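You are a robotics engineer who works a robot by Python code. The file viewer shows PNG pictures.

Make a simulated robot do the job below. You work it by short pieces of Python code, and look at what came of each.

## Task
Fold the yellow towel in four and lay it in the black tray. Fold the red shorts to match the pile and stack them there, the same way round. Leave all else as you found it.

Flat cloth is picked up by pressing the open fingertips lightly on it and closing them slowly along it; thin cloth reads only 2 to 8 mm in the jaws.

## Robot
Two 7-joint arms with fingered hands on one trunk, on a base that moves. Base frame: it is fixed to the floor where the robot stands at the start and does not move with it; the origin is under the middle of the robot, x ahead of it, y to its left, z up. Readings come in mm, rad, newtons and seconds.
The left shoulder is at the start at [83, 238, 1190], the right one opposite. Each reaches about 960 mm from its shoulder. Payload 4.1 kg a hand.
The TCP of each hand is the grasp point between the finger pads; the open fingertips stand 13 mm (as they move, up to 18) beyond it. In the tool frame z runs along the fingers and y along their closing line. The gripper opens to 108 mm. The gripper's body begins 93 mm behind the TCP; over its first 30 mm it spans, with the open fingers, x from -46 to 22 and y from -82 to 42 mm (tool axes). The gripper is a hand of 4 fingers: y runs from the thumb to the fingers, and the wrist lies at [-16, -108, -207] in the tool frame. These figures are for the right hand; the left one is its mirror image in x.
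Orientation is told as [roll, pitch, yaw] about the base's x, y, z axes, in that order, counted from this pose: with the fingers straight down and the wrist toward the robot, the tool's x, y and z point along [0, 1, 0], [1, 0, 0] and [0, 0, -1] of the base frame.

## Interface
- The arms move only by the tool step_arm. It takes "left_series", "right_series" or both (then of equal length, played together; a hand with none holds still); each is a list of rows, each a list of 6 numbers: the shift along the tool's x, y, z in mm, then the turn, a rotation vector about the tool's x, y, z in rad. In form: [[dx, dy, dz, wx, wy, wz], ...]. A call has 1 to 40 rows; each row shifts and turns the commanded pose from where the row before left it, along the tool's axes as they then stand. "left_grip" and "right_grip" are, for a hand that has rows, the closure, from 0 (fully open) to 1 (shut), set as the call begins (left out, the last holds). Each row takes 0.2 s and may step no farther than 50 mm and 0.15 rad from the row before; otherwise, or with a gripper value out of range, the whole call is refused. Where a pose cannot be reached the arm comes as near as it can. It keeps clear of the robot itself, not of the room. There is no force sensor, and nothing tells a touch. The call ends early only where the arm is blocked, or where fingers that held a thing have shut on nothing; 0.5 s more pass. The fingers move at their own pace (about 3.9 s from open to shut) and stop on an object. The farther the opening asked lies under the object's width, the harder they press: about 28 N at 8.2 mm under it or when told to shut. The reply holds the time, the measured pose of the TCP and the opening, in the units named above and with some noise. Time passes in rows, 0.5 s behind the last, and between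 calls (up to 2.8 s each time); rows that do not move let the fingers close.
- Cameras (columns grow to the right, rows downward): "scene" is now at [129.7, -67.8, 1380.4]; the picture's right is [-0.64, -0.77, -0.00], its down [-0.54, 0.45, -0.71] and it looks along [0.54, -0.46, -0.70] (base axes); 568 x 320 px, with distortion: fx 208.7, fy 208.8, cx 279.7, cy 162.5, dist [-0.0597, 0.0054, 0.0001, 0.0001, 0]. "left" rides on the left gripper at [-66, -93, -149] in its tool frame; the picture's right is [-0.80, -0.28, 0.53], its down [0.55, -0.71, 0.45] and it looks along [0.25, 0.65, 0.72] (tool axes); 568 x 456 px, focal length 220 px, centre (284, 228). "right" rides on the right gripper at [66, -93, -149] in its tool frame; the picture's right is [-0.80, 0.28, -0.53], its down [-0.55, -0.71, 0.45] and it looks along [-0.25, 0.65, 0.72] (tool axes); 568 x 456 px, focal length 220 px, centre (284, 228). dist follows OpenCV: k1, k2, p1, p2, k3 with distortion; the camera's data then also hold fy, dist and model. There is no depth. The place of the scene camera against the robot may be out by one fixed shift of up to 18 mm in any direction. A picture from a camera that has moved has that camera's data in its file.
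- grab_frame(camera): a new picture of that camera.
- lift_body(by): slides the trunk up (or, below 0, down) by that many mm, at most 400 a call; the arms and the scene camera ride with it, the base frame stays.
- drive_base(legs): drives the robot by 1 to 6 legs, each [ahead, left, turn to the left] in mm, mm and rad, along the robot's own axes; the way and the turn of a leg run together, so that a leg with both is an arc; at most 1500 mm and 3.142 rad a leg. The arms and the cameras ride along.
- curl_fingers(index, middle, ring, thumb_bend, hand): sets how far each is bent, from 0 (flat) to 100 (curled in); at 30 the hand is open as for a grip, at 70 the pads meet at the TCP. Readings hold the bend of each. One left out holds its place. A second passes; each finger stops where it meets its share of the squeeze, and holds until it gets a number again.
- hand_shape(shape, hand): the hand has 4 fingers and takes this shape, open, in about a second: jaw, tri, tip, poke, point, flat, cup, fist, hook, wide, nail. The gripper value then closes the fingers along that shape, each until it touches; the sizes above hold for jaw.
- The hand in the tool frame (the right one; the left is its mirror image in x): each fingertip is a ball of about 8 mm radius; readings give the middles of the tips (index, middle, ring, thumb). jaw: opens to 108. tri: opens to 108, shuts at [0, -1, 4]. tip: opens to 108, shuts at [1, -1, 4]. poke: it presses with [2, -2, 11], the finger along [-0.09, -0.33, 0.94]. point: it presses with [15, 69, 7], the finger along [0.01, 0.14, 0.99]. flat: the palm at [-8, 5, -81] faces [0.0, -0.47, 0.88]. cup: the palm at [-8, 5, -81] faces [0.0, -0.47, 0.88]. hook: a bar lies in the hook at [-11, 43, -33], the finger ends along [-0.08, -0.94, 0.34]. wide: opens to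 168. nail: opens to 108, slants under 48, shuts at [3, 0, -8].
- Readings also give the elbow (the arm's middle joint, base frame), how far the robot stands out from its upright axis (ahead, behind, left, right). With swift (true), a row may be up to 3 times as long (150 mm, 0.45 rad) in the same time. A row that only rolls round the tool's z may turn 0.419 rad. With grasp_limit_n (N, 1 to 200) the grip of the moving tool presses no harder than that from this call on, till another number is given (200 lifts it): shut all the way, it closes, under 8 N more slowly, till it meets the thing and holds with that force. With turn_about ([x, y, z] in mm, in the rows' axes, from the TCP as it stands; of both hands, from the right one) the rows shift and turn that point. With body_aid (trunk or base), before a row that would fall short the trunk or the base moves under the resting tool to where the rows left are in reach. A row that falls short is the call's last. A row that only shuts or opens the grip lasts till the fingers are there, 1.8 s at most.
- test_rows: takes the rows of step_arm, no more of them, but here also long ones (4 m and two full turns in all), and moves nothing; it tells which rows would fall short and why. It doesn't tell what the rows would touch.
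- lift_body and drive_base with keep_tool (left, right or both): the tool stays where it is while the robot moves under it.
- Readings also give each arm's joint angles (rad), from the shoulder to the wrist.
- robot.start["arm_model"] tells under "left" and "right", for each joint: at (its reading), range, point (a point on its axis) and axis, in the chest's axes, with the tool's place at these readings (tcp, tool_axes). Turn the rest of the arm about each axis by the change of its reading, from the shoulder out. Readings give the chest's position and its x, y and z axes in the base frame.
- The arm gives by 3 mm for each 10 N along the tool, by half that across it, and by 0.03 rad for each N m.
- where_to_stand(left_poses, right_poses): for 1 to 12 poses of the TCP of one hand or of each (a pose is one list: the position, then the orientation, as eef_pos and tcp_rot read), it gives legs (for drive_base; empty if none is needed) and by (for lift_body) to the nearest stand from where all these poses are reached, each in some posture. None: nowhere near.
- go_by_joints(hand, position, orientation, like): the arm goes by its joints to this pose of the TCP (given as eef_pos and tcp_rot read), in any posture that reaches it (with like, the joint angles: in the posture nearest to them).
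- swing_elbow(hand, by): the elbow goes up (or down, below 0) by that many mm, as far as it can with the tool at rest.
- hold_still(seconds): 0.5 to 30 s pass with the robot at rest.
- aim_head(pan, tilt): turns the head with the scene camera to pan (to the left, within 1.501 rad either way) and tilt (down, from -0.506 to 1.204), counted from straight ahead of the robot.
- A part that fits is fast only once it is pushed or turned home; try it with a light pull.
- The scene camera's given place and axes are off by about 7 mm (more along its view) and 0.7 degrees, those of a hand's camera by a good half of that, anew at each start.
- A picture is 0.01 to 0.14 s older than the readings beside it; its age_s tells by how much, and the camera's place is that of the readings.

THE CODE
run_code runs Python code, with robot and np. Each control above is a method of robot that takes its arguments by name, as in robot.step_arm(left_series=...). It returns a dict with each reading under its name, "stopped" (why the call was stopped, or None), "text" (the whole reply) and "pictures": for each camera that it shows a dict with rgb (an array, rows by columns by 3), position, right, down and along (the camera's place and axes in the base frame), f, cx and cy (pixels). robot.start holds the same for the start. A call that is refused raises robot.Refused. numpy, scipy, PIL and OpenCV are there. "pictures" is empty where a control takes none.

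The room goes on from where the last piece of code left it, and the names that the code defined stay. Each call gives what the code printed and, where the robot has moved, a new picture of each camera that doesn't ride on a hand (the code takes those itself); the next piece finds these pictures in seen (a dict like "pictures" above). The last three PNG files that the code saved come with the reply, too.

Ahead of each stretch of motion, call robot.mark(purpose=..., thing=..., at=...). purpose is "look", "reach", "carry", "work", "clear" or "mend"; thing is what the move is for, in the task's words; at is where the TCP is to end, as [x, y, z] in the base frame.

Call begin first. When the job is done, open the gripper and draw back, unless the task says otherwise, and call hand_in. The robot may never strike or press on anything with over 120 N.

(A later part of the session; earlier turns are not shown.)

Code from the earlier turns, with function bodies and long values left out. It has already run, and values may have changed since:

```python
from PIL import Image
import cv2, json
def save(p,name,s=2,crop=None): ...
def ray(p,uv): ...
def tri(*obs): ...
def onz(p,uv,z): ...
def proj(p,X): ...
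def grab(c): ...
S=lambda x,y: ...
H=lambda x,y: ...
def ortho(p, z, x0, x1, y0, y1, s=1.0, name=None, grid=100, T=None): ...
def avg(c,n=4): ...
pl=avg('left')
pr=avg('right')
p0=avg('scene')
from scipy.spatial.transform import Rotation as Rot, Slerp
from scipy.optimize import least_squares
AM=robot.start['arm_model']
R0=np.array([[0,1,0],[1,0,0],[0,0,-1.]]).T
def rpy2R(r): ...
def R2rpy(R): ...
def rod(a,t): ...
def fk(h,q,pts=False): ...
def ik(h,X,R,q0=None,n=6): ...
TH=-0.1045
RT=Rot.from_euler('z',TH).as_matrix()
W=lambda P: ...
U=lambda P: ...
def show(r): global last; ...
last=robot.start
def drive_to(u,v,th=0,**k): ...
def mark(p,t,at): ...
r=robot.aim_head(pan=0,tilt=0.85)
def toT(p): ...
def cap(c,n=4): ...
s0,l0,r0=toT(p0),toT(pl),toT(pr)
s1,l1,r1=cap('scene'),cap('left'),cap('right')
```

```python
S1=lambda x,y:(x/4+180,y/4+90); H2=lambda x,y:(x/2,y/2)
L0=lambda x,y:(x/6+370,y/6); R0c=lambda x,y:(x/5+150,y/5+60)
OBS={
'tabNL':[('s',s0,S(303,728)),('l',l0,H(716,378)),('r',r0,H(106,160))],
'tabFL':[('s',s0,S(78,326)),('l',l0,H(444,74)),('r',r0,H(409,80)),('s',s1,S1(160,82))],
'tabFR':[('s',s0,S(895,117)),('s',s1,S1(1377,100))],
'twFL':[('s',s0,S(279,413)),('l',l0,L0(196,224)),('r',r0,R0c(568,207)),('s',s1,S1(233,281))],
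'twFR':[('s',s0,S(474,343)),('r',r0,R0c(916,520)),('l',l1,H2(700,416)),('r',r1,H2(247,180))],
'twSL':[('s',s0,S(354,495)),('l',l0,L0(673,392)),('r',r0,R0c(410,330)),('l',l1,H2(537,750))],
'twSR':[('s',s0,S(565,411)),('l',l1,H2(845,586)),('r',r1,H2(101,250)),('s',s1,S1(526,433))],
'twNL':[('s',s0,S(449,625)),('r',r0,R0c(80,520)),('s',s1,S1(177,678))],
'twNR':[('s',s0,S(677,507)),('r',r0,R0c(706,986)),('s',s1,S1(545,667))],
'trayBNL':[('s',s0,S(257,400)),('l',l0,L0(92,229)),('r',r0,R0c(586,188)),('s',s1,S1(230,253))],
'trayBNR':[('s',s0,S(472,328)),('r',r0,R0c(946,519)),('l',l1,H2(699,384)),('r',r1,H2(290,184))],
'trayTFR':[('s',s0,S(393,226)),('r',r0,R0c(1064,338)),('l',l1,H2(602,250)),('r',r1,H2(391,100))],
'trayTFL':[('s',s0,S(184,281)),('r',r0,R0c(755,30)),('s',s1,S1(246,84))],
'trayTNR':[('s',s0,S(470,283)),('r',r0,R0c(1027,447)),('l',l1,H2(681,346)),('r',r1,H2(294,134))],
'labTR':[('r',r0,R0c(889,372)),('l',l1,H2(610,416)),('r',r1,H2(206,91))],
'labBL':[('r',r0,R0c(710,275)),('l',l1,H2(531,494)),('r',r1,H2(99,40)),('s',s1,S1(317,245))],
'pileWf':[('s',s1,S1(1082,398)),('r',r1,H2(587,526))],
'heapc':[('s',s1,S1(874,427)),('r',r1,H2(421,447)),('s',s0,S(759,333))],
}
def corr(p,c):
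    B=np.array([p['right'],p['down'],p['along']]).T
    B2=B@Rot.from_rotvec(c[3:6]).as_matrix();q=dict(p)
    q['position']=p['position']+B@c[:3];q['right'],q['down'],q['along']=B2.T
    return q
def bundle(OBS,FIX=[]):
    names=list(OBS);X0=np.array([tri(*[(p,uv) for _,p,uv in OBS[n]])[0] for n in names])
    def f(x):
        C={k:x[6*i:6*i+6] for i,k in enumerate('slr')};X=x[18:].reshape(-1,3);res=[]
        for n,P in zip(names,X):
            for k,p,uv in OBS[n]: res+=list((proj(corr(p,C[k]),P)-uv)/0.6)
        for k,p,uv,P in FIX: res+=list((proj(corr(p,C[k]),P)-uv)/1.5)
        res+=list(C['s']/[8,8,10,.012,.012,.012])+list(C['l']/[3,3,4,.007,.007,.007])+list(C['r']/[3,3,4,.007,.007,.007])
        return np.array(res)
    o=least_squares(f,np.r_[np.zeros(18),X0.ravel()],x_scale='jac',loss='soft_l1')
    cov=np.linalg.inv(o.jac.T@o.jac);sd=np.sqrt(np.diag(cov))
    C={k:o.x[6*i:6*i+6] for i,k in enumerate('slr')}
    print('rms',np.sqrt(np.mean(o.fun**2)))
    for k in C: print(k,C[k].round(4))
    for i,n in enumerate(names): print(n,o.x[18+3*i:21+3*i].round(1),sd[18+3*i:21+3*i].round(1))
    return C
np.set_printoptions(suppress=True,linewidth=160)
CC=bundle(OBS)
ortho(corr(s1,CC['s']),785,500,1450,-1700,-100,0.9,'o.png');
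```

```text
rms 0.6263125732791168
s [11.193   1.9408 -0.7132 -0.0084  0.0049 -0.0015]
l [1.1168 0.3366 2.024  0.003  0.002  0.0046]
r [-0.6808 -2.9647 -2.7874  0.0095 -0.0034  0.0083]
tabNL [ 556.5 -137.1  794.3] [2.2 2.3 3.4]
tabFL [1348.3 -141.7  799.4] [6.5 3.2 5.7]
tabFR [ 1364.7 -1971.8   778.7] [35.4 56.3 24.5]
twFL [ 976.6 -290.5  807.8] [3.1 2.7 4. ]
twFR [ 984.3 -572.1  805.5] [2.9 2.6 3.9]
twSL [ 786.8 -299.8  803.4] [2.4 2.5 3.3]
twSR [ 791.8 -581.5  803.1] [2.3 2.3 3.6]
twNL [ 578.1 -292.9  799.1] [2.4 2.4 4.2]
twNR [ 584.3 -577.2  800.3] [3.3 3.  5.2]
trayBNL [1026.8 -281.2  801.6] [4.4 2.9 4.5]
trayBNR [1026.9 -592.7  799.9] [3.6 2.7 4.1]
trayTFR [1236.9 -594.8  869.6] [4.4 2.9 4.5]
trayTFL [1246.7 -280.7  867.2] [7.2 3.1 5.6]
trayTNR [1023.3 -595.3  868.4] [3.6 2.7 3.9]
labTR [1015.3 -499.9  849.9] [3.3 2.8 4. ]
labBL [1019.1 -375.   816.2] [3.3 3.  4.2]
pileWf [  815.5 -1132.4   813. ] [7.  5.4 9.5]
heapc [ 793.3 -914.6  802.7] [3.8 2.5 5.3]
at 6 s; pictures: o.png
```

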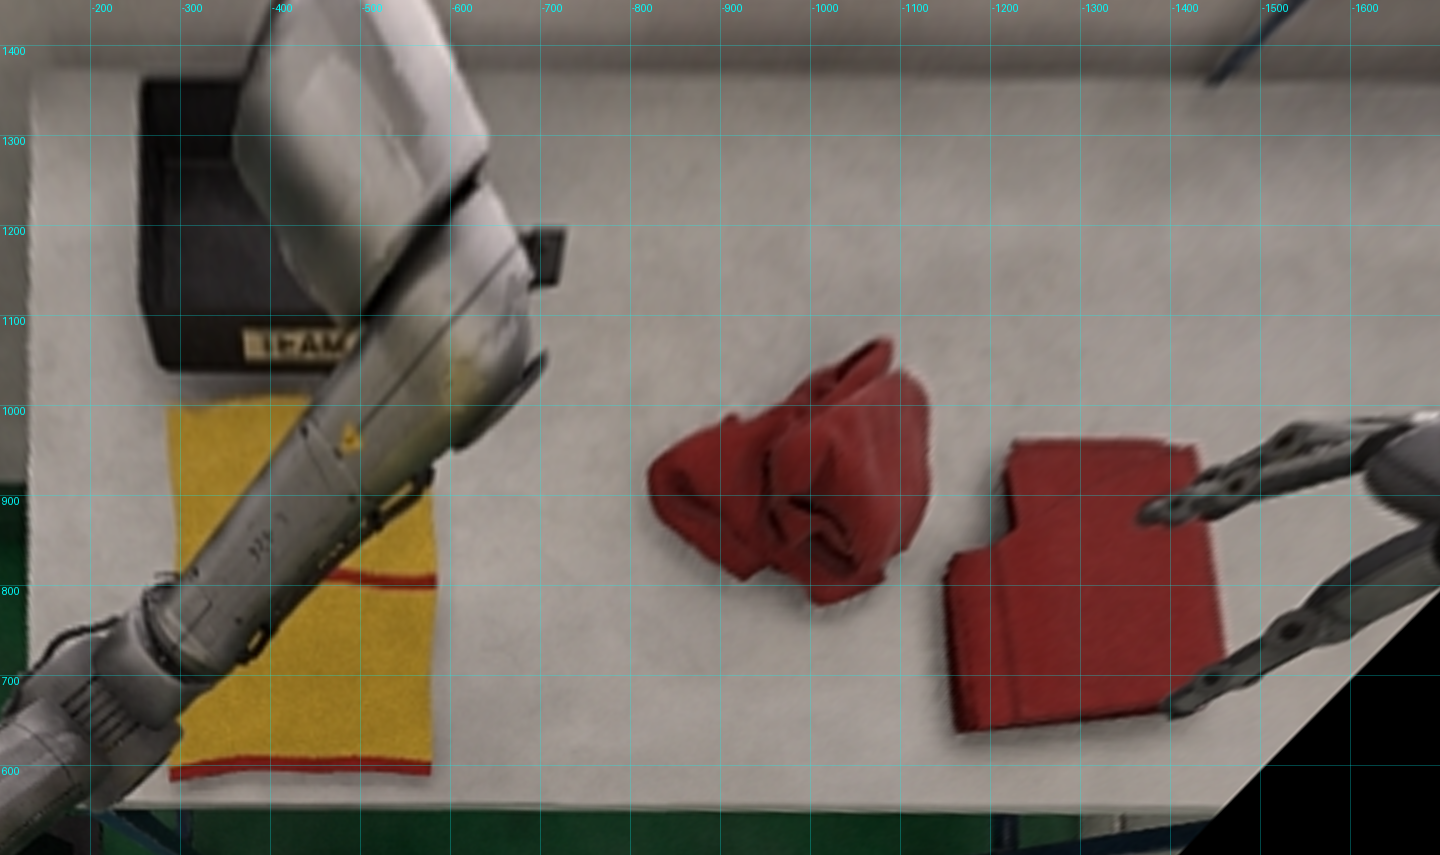

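```python
from scipy.interpolate import PchipInterpolator, CubicSpline
KEY={'scene':'s','left':'l','right':'r'}
RAW={}
def cam(c,n=3):
    p=cap(c,n);q=corr(p,CC[KEY[c]]);q['raw']=p;return q
CMD={}
def meas(h,r=None):
    r=r or last
    return np.array(r[h+'_eef_pos'])@RT, RT.T@rpy2R(r[h+'_tcp_rot'])
def sync(hs=('left','right')):
    for h in hs: CMD[h]=meas(h)
sync()
def asR(o): return rpy2R(o) if np.ndim(o)==1 else np.asarray(o)
def path(h,wps,ts,s):
    P=np.array([CMD[h][0]]+[w[0] for w in wps],float);Rs=[CMD[h][1]]
    for w in wps: Rs.append(Rs[-1] if w[1] is None else asR(w[1]))
    pos=PchipInterpolator(ts,P)(s);rot=Slerp(ts,Rot.from_matrix(Rs))(np.clip(s,ts[0],ts[-1])).as_matrix()
    return list(zip(pos,rot))
def seglen(h,wps):
    P=[CMD[h][0]]+[np.array(w[0],float) for w in wps];Rs=[CMD[h][1]]
    for w in wps: Rs.append(Rs[-1] if w[1] is None else asR(w[1]))
    return np.array([max(np.linalg.norm(P[i+1]-P[i]),330*Rot.from_matrix(Rs[i].T@Rs[i+1]).magnitude(),.01) for i in range(len(wps))])
def torows(h,poses):
    p,R=CMD[h];rows=[]
    for q,Q in poses:
        rows.append([float(a) for a in np.r_[R.T@(q-p),Rot.from_matrix(R.T@Q).as_rotvec()]]);p,R=q,Q
    return rows
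def plan(L=None,R=None,step=35,n=None,ease=True):
    D={h:w for h,w in (('left',L),('right',R)) if w}
    sl=np.max([seglen(h,w) for h,w in D.items()],0);ts=np.r_[0,np.cumsum(sl)]
    if n is None: n=int(np.ceil(ts[-1]/step))+(2 if ease else 0)
    v=np.ones(n)
    if ease and n>=4: v[0]=v[-1]=.35;v[1]=v[-2]=.7
    s=np.cumsum(v)/v.sum()*ts[-1]
    return {h:path(h,w,ts,s) for h,w in D.items()}
def run(PL,gl=None,gr=None,test=False,quiet=False,**k):
    n=len(next(iter(PL.values())))
    if test:
        st=int(np.ceil(n/40))
        print(robot.test_rows(**{h+'_series':torows(h,P[::-1][::st][::-1]) for h,P in PL.items()})['text']);return
    for a in range(0,n,40):
        kw={h+'_series':torows(h,P[a:a+40]) for h,P in PL.items()}
        if a==0:
            if gl is not None: kw['left_grip']=float(gl)
            if gr is not None: kw['right_grip']=float(gr)
        r=robot.step_arm(**kw,**k)
        for h,P in PL.items(): CMD[h]=P[a:a+40][-1]
        global last; last=r
        if r['stopped']: print(r['text']);break
    if not quiet: show(r)
    for h in PL:
        m=meas(h);print('  err',h,(m[0]-CMD[h][0]).round(1),Rot.from_matrix(m[1]@CMD[h][1].T).as_rotvec().round(3),'w',r[h+'_width'],r[h+'_bend'])
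    return r
def move(L=None,R=None,gl=None,gr=None,step=35,n=None,ease=True,test=False,**k):
    return run(plan(L,R,step,n,ease),gl,gr,test,**k)
Z=[0,0,0]
move(L=[([948,-314,850],Z)],R=[([953,-552,850],Z)],test=True)
for pit in [-.6,-.9]:
  move(L=[([948,-314,850],Z),([800,-314,980],[0,pit/2,0]),([630,-314,830],[0,pit,0])],R=[([953,-552,850],Z),([800,-552,980],[0,pit/2,0]),([630,-552,830],[0,pit,0])],test=True)
```

```text
every row is in reach
left fingertips at the last pose, as now bent (base frame): [[968.0, -426.0, 847.0], [971.0, -407.0, 847.0], [973.0, -389.0, 851.0], [849.0, -397.0, 849.0]]
right fingertips at the last pose, as now bent (base frame): [[950.0, -644.0, 848.0], [949.0, -663.0, 848.0], [948.0, -681.0, 852.0], [827.0, -647.0, 849.0]]
every row is in reach
left fingertips at the last pose, as now bent (base frame): [[645.0, -391.0, 861.0], [647.0, -372.0, 862.0], [647.0, -354.0, 865.0], [545.0, -364.0, 794.0]]
right fingertips at the last pose, as now bent (base frame): [[620.0, -610.0, 862.0], [619.0, -629.0, 862.0], [615.0, -647.0, 865.0], [518.0, -615.0, 794.0]]
every row is in reach
left fingertips at the last pose, as now bent (base frame): [[633.0, -390.0, 876.0], [636.0, -371.0, 876.0], [635.0, -353.0, 879.0], [558.0, -366.0, 781.0]]
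right fingertips at the last pose, as now bent (base frame): [[609.0, -609.0, 876.0], [608.0, -628.0, 876.0], [603.0, -645.0, 879.0], [531.0, -617.0, 781.0]]
at 6 s; pictures: scene
```

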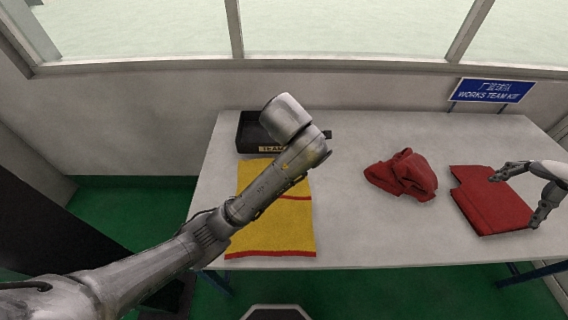

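```python
mark('reach','yellow towel',[948,-314,812])
r=move(L=[([900,-345,925],Z),([946,-314,848],Z)],R=[([890,-615,940],Z),([951,-552,848],Z)],gl=.44,gr=.44,step=40)
print(r['left_fingertips'],r['right_fingertips'])
def look(s=2,crop=(130,70,430,300)):
    global ps,pl,pr
    ps,pl,pr=cam('scene'),cam('left'),cam('right')
    save(ps,'s.png',4,crop);save(pl,'left.png',s);save(pr,'right.png',s)
look();l2,r2,s2=pl,pr,ps
```

```text
stopped None t 11.4 base [ 245.5 -446. ] -0.004 chest [ 249.3 -444.4 1285.1]
left [ 944.6 -312.8  848.6] [-0.     0.002 -0.004] w 60.6 bend [48.0, 48.0, 48.0, 48.0] q [ 0.58  0.38 -0.71  1.57  0.19 -1.3   0.87] elb [ 558.  -105.4  999. ]
right [ 950.5 -551.5  849.1] [-0.     0.002 -0.005] w 60.0 bend [48.0, 48.0, 47.0, 48.0] q [ 0.78  0.52 -1.06  1.56  0.34 -1.22  1.18] elb [ 605.3 -815.3 1061. ]
  err left [-1.4  1.2  0.6] [ 0.     0.002 -0.003] w 60.6 [48.0, 48.0, 48.0, 48.0]
  err right [-0.5  0.5  1.1] [ 0.     0.002 -0.005] w 60.0 [48.0, 48.0, 47.0, 48.0]
[[-9.7, 38.3, 3.4], [10.1, 38.2, 4.2], [27.2, 38.5, 0.6], [4.7, -38.0, 3.1]] [[8.4, 38.0, 3.7], [-10.4, 37.5, 4.2], [-26.3, 38.7, 0.3], [-3.9, -38.5, 2.7]]
at 11 s; pictures: scene, s.png, left.png, right.png
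```

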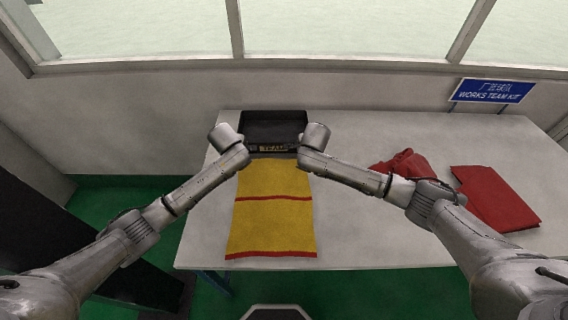

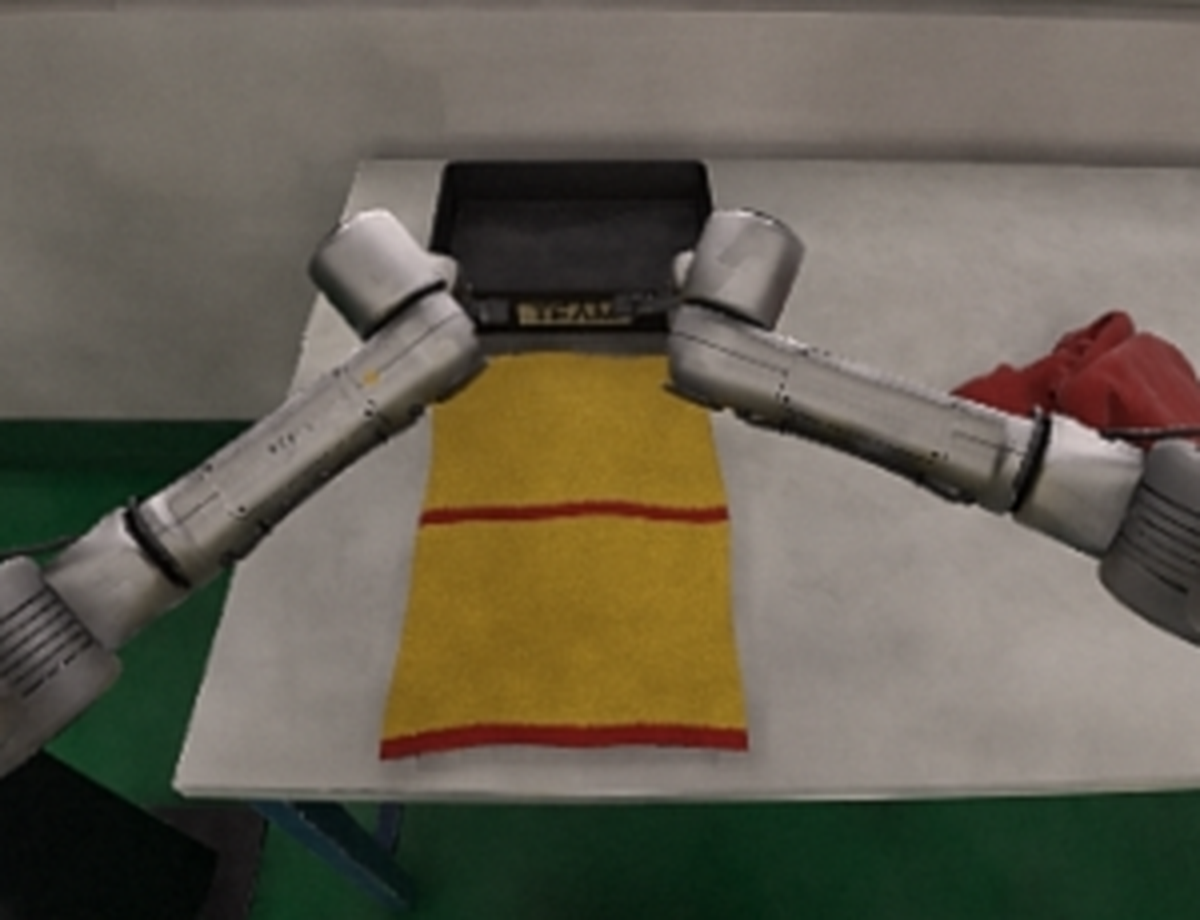

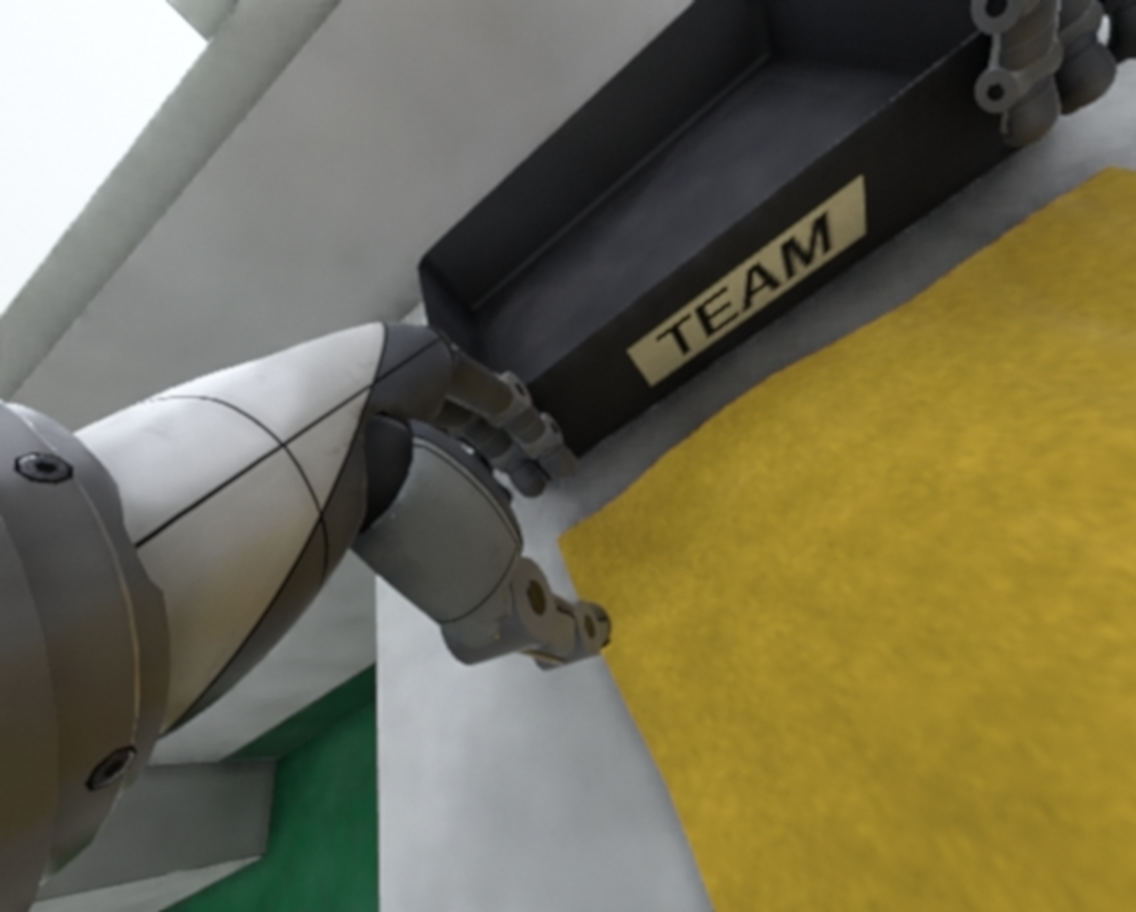

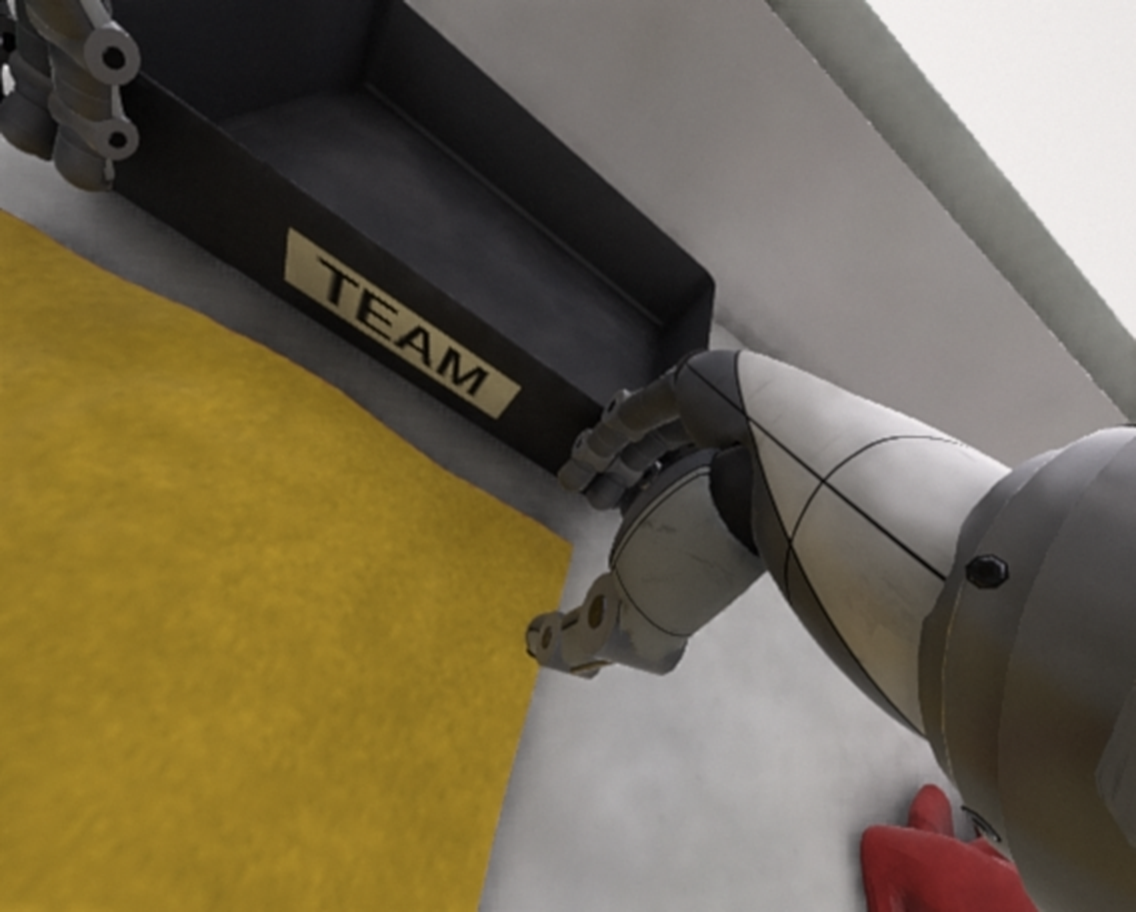

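```python
S2=lambda x,y:(x/4+130,y/4+70)
a,b,c=l2['raw'],r2['raw'],s2['raw']
OBS['twFL']+=[('l',a,H2(558,539))]
OBS['twFR']+=[('r',b,H2(573,544))]
OBS['labTR']+=[('l',a,H2(863,174)),('r',b,H2(521,388))]
OBS['labBL']+=[('l',a,H2(651,387)),('r',b,H2(284,279))]
OBS['labTL']=[('l',a,H2(627,350)),('r',b,H2(289,227)),('l',l1,H2(515,479)),('r',r1,H2(92,8)),('r',r0,R0c(738,234))]
OBS['labBR']=[('l',a,H2(866,235)),('r',b,H2(497,419)),('l',l1,H2(620,431)),('r',r1,H2(208,117)),('r',r0,R0c(858,411))]
OBS['trayTFL']+=[('l',a,H2(418,264)),('s',c,S2(446,161))]
OBS['trayTFR']+=[('r',b,H2(715,279)),('s',c,S2(705,161))]
OBS['trayIFL']=[('l',a,H2(474,309)),('r',b,H2(366,86))]
OBS['trayIFR']=[('l',a,H2(771,54)),('r',b,H2(663,324))]
OBS['tabNL']+=[('s',c,S2(173,788))]
OBS['twSL']+=[('s',c,S2(419,519))]
CC=bundle(OBS)
for h,p in (('left',a),('right',b)):
    X,R=meas(h);T=np.array(last[h+'_fingertips'])@R.T+X
    print(h,(proj(corr(a,CC['l']),T)*2).round(),(proj(corr(b,CC['r']),T)*2).round())
```

```text
rms 0.720912731098674
s [ 9.9117  2.1968  0.551  -0.0084  0.0056 -0.0024]
l [0.7383 0.5097 2.7964 0.0036 0.0032 0.0051]
r [-1.9813 -6.5779 -4.2959  0.0044 -0.0017  0.0086]
tabNL [ 556.5 -136.5  795.7] [1.9 2.2 3.4]
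tabFL [1349.2 -142.3  798.1] [6.3 2.7 4.2]
tabFR [ 1367.5 -1974.1   778. ] [32.6 50.9 22.2]
twFL [ 976.6 -291.   806.9] [2.2 2.2 3.4]
twFR [ 985.1 -571.4  804.6] [2.2 2.2 3.4]
twSL [ 787.1 -299.5  803.3] [2.1 2.3 3.3]
twSR [ 791.9 -581.1  804.1] [2.  2.2 3.6]
twNL [ 577.7 -291.9  800.8] [2.2 2.3 4.1]
twNR [ 584.7 -576.2  800.6] [3.1 2.9 5.1]
trayBNL [1026.5 -281.2  801.4] [4.3 2.6 4. ]
trayBNR [1027.  -592.8  799.9] [3.6 2.5 3.9]
trayTFR [1242.6 -593.8  867.9] [3.6 2.4 3.4]
trayTFL [1244.8 -278.7  867.2] [6.3 2.6 4.1]
trayTNR [1023.5 -595.3  868.4] [3.7 2.5 3.7]
labTR [1019.  -498.   848.4] [2.1 2.1 3.3]
labBL [1019.4 -376.8  816.7] [2.4 2.2 3.5]
pileWf [  816.7 -1132.5   811.9] [6.1 5.2 8.7]
heapc [ 793.5 -913.3  803. ] [3.2 2.5 4.9]
labTL [1019.1 -377.5  847.9] [2.4 2.2 3.5]
labBR [1019.2 -497.9  817.5] [2.1 2.2 3.3]
trayIFL [1237.1 -286.3  807.8] [7.4 3.8 4.8]
trayIFR [1232.1 -586.2  812.5] [6.6 3.6 4.5]
left [[562. 468.]
 [530. 492.]
 [499. 507.]
 [589. 641.]] [[  68.  166.]
 [   5.  128.]
 [ -57.   78.]
 [-339.  212.]]
right [[1048.  117.]
 [1107.   78.]
 [1160.   29.]
 [1431.  139.]] [[574. 484.]
 [604. 505.]
 [634. 517.]
 [547. 651.]]
at 11 s; pictures: none, as the robot has not moved
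```

```python
def tips(h):
    X,R=meas(h);return (np.array(last[h+'_fingertips'])@R.T+X).round(1)
r=move(L=[([946,-314,811],Z)],R=[([951,-552,811],Z)],n=5,quiet=True)
print(tips('left'),tips('right'))
```

```text
err left [-1.4  0.9  2.7] [ 0.002  0.003 -0.004] w 60.6 [48.0, 48.0, 48.0, 48.0]
  err right [-0.9  1.1  2.9] [ 0.002  0.003 -0.004] w 60.0 [48.0, 48.0, 47.0, 48.0]
[[ 982.9 -322.9  810.2]
 [ 982.8 -303.1  809.4]
 [ 983.2 -286.   813. ]
 [ 906.6 -308.2  810.7]] [[ 988.2 -542.6  810.1]
 [ 987.6 -561.4  809.6]
 [ 988.8 -577.3  813.4]
 [ 911.6 -554.7  811.3]]
at 13 s; pictures: scene
```

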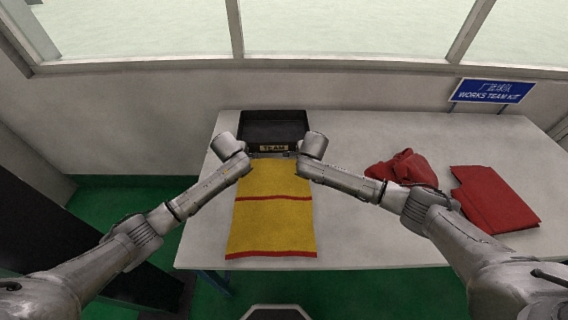

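```python
def hands(s=4):
    global pl,pr
    pl,pr=cam('left'),cam('right')
    a=Image.fromarray(pl['rgb']).crop((200,170,400,390));b=Image.fromarray(pr['rgb']).crop((168,170,368,390))
    im=Image.new('RGB',(400,220));im.paste(a,(0,0));im.paste(b,(200,0));im.resize((400*s,220*s),Image.LANCZOS).save('h.png')
hands()
```

```text
at 13 s; pictures: h.png
```

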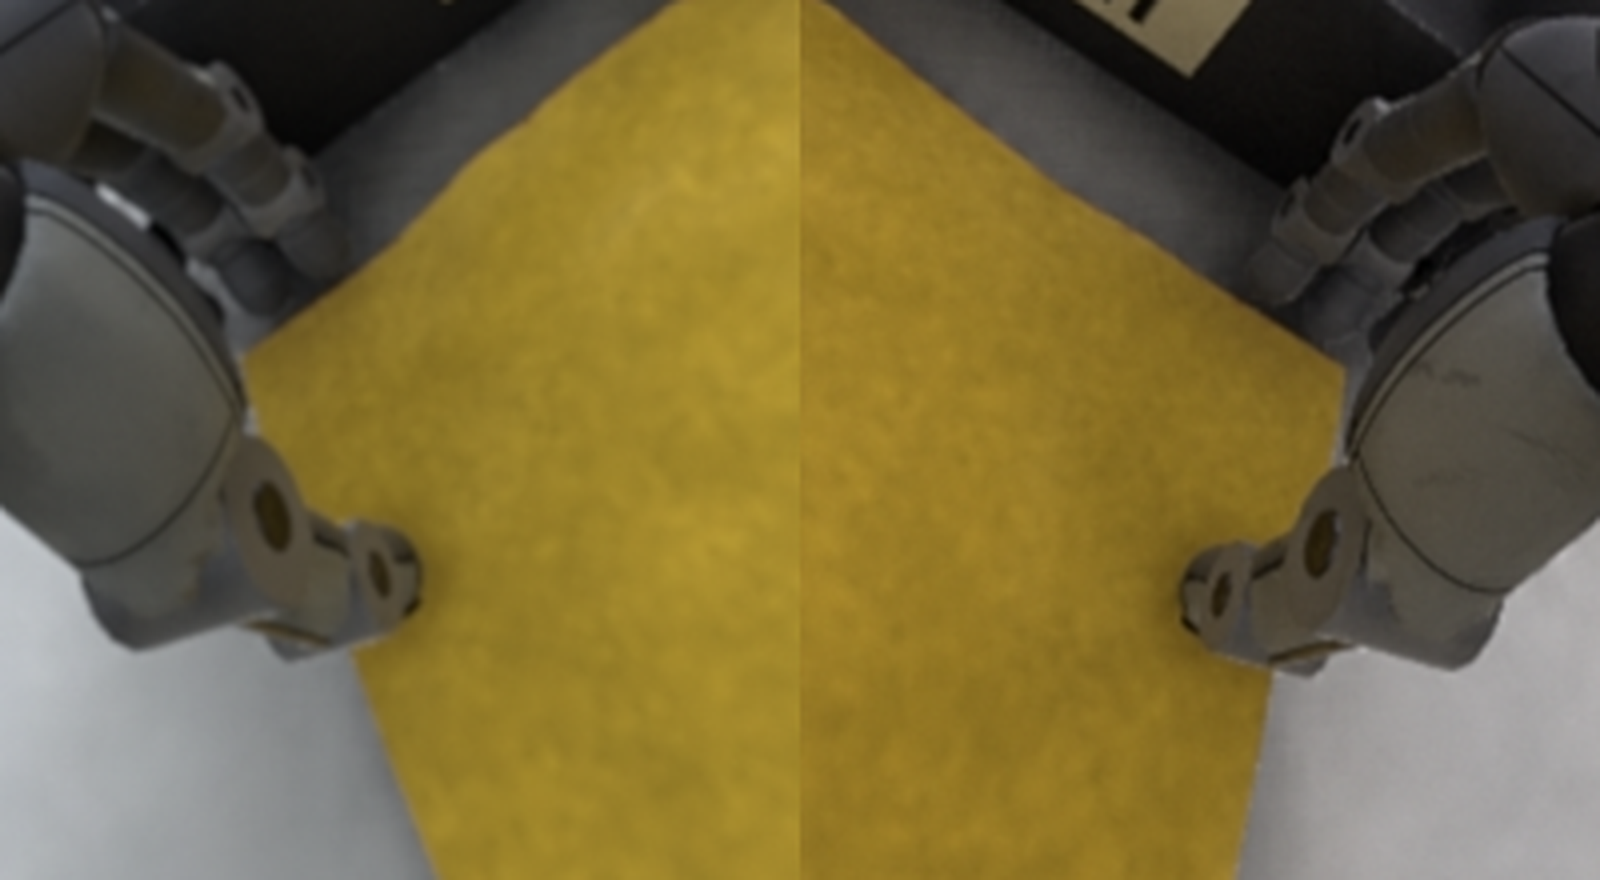

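```python
r=move(L=[([946,-314,809.5],Z)],R=[([951,-552,809.5],Z)],n=12,gl=1,gr=1,quiet=True)
print(tips('left'),tips('right'));hands()
```

```text
err left [-1.9  0.8  4.7] [ 0.     0.002 -0.003] w 0.0 [70.0, 72.0, 72.0, 66.0]
  err right [-1.2  1.5  5.2] [ 0.002  0.003 -0.004] w 0.0 [71.0, 70.0, 72.0, 67.0]
[[ 945.5 -323.6  810.5]
 [ 943.2 -300.1  809.4]
 [ 942.7 -285.9  813.7]
 [ 930.6 -312.8  810.9]] [[ 949.9 -542.5  810.8]
 [ 952.1 -559.2  808.2]
 [ 950.  -577.7  813.5]
 [ 936.2 -550.4  810.6]]
at 18 s; pictures: scene, h.png
```

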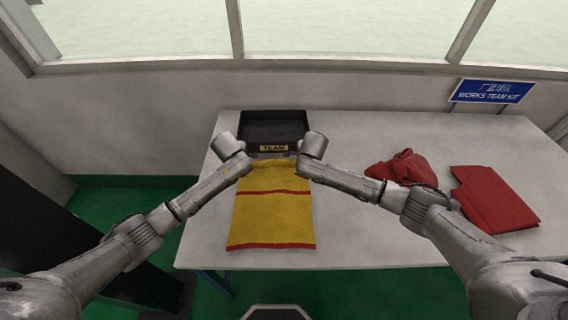

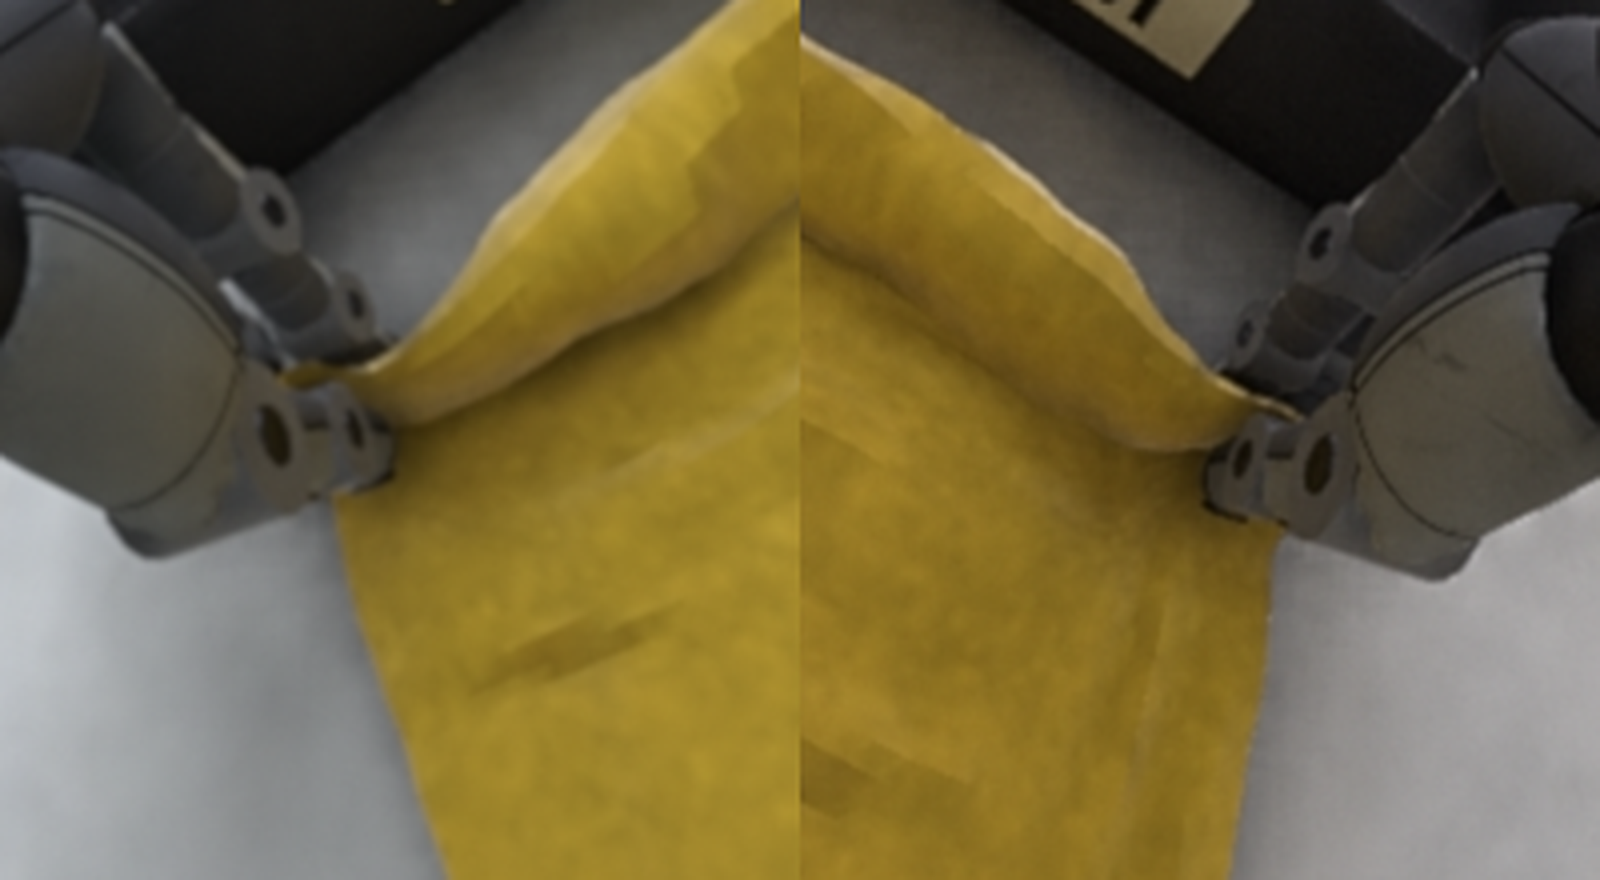

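```python
ZT=801
def ymask(rgb):
    hsv=cv2.cvtColor(rgb,cv2.COLOR_RGB2HSV);return (hsv[...,1]>110)&((hsv[...,0]<35)|(hsv[...,0]>165))&(hsv[...,2]>40)
ps=cam('scene');ortho(ps,804,520,1060,-700,-170,2,'o.png',50)
mark('work','yellow towel',[680,-314,830])
def P2(u,z,pit,vl=-314,vr=-552,du=5): return ([u,vl,z],[0,pit,0]),([u+du,vr,z],[0,pit,0])
w=[P2(925,855,-.1),P2(880,898,-.25),P2(820,918,-.42),P2(770,912,-.55)]
r=move(L=[a for a,b in w],R=[b for a,b in w],step=18)
look()
ortho(ps,804,520,1060,-700,-170,2,'s.png',50);
```

```text
stopped None t 21.7 base [ 245.5 -446. ] -0.006 chest [ 246.8 -444.5 1285.1]
left [ 768.3 -313.1  912.8] [ 0.002 -0.545  0.003] w 0.0 bend [70.0, 72.0, 72.0, 67.0] q [ 0.06  0.47 -0.86  2.14 -0.68 -1.16  1.12] elb [360.6 -53.7 936. ]
right [ 773.9 -551.5  913.4] [ 0.004 -0.548 -0.   ] w 0.0 bend [71.0, 70.0, 72.0, 68.0] q [ 0.38  0.65 -1.23  2.12 -0.62 -1.4   1.48] elb [ 468.7 -882.9  994. ]
  err left [-1.7  0.9  0.8] [0.002 0.005 0.005] w 0.0 [70.0, 72.0, 72.0, 67.0]
  err right [-1.1  0.5  1.4] [0.003 0.002 0.002] w 0.0 [71.0, 70.0, 72.0, 68.0]
at 22 s; pictures: scene, left.png, right.png, s.png
```

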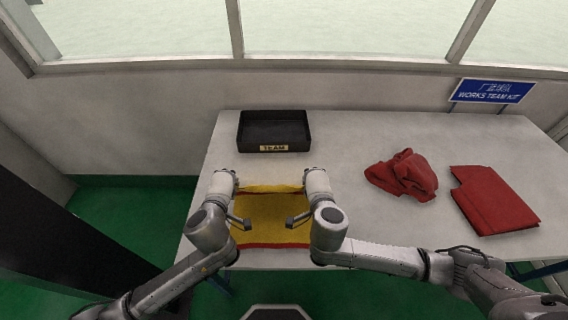

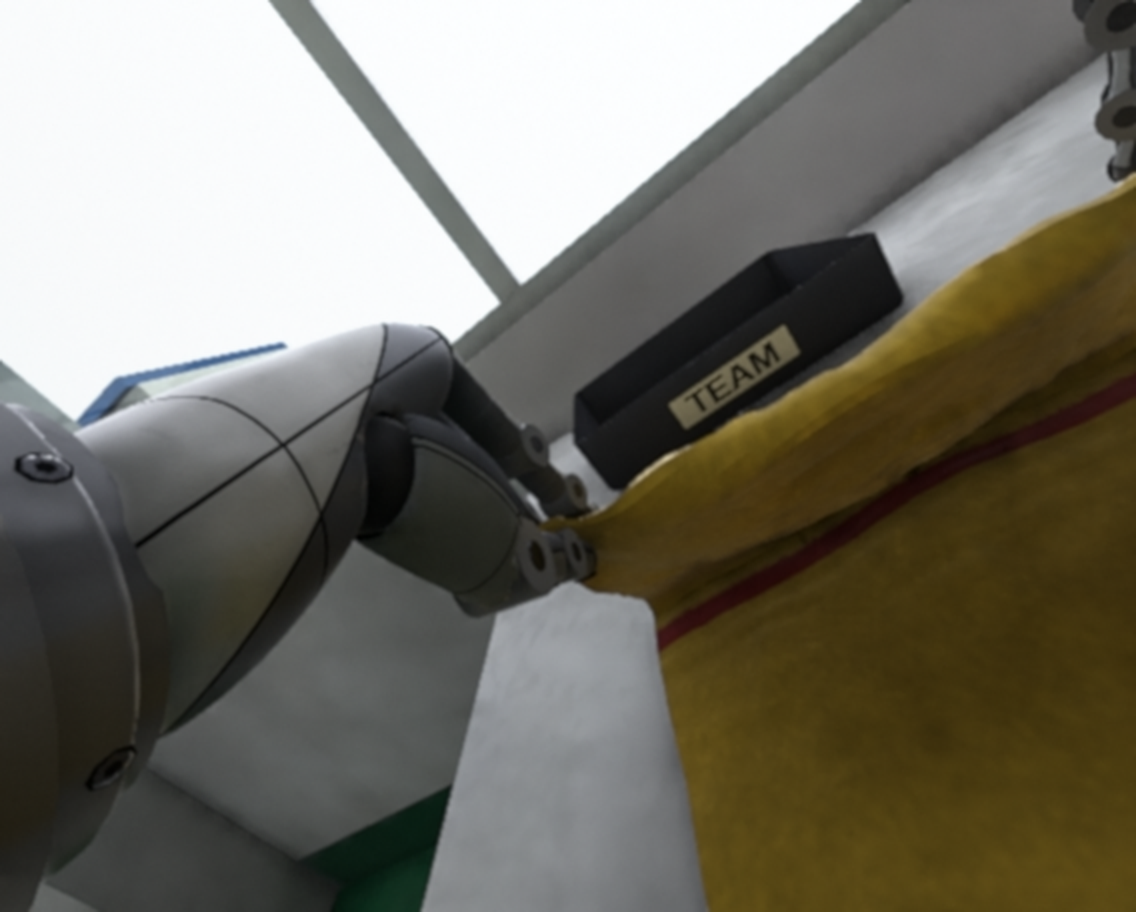

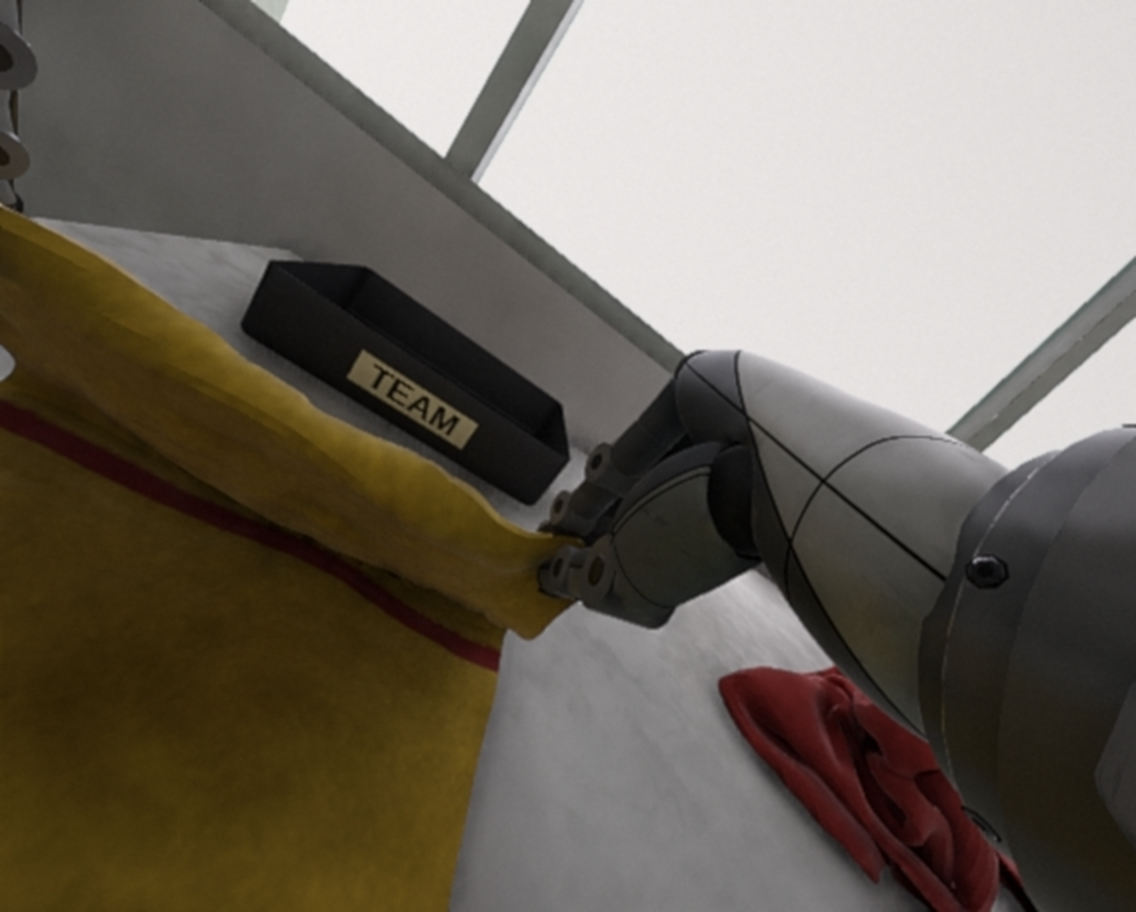

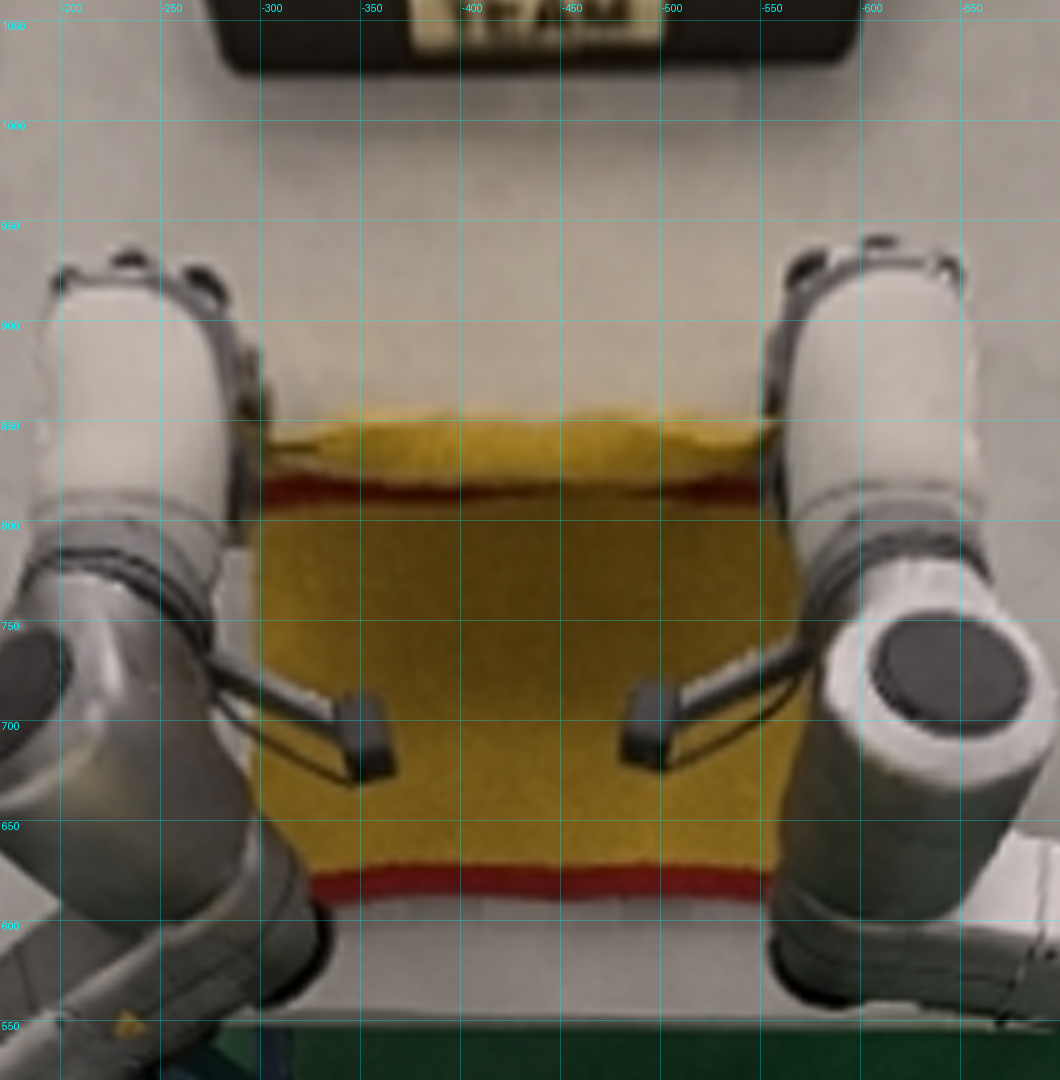

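```python
w=[P2(715,878,-.68,-315,-554,4),P2(672,828,-.75,-315,-555,4)]
r=move(L=[a for a,b in w],R=[b for a,b in w],step=18)
look()
ortho(ps,804,520,1060,-700,-170,2,'s.png',50);
```

```text
stopped None t 24.4 base [ 245.5 -446. ] -0.006 chest [ 245.4 -444.4 1284.8]
left [ 670.8 -314.6  829.5] [-0.003 -0.745  0.007] w 0.0 bend [70.0, 72.0, 72.0, 67.0] q [-0.22  0.52 -0.93  1.91 -1.38 -0.92  1.71] elb [246.4 -38.5 945. ]
right [ 674.8 -554.   830. ] [-0.    -0.75  -0.002] w 0.0 bend [70.0, 70.0, 72.0, 68.0] q [ 0.16  0.65 -1.4   1.9  -1.18 -1.36  1.82] elb [ 380.7 -888.1  967. ]
  err left [-1.2  0.4  1.5] [-0.002  0.005  0.004] w 0.0 [70.0, 72.0, 72.0, 67.0]
  err right [-1.2  1.   2. ] [-0.     0.    -0.002] w 0.0 [70.0, 70.0, 72.0, 68.0]
at 24 s; pictures: scene, left.png, right.png, s.png
```

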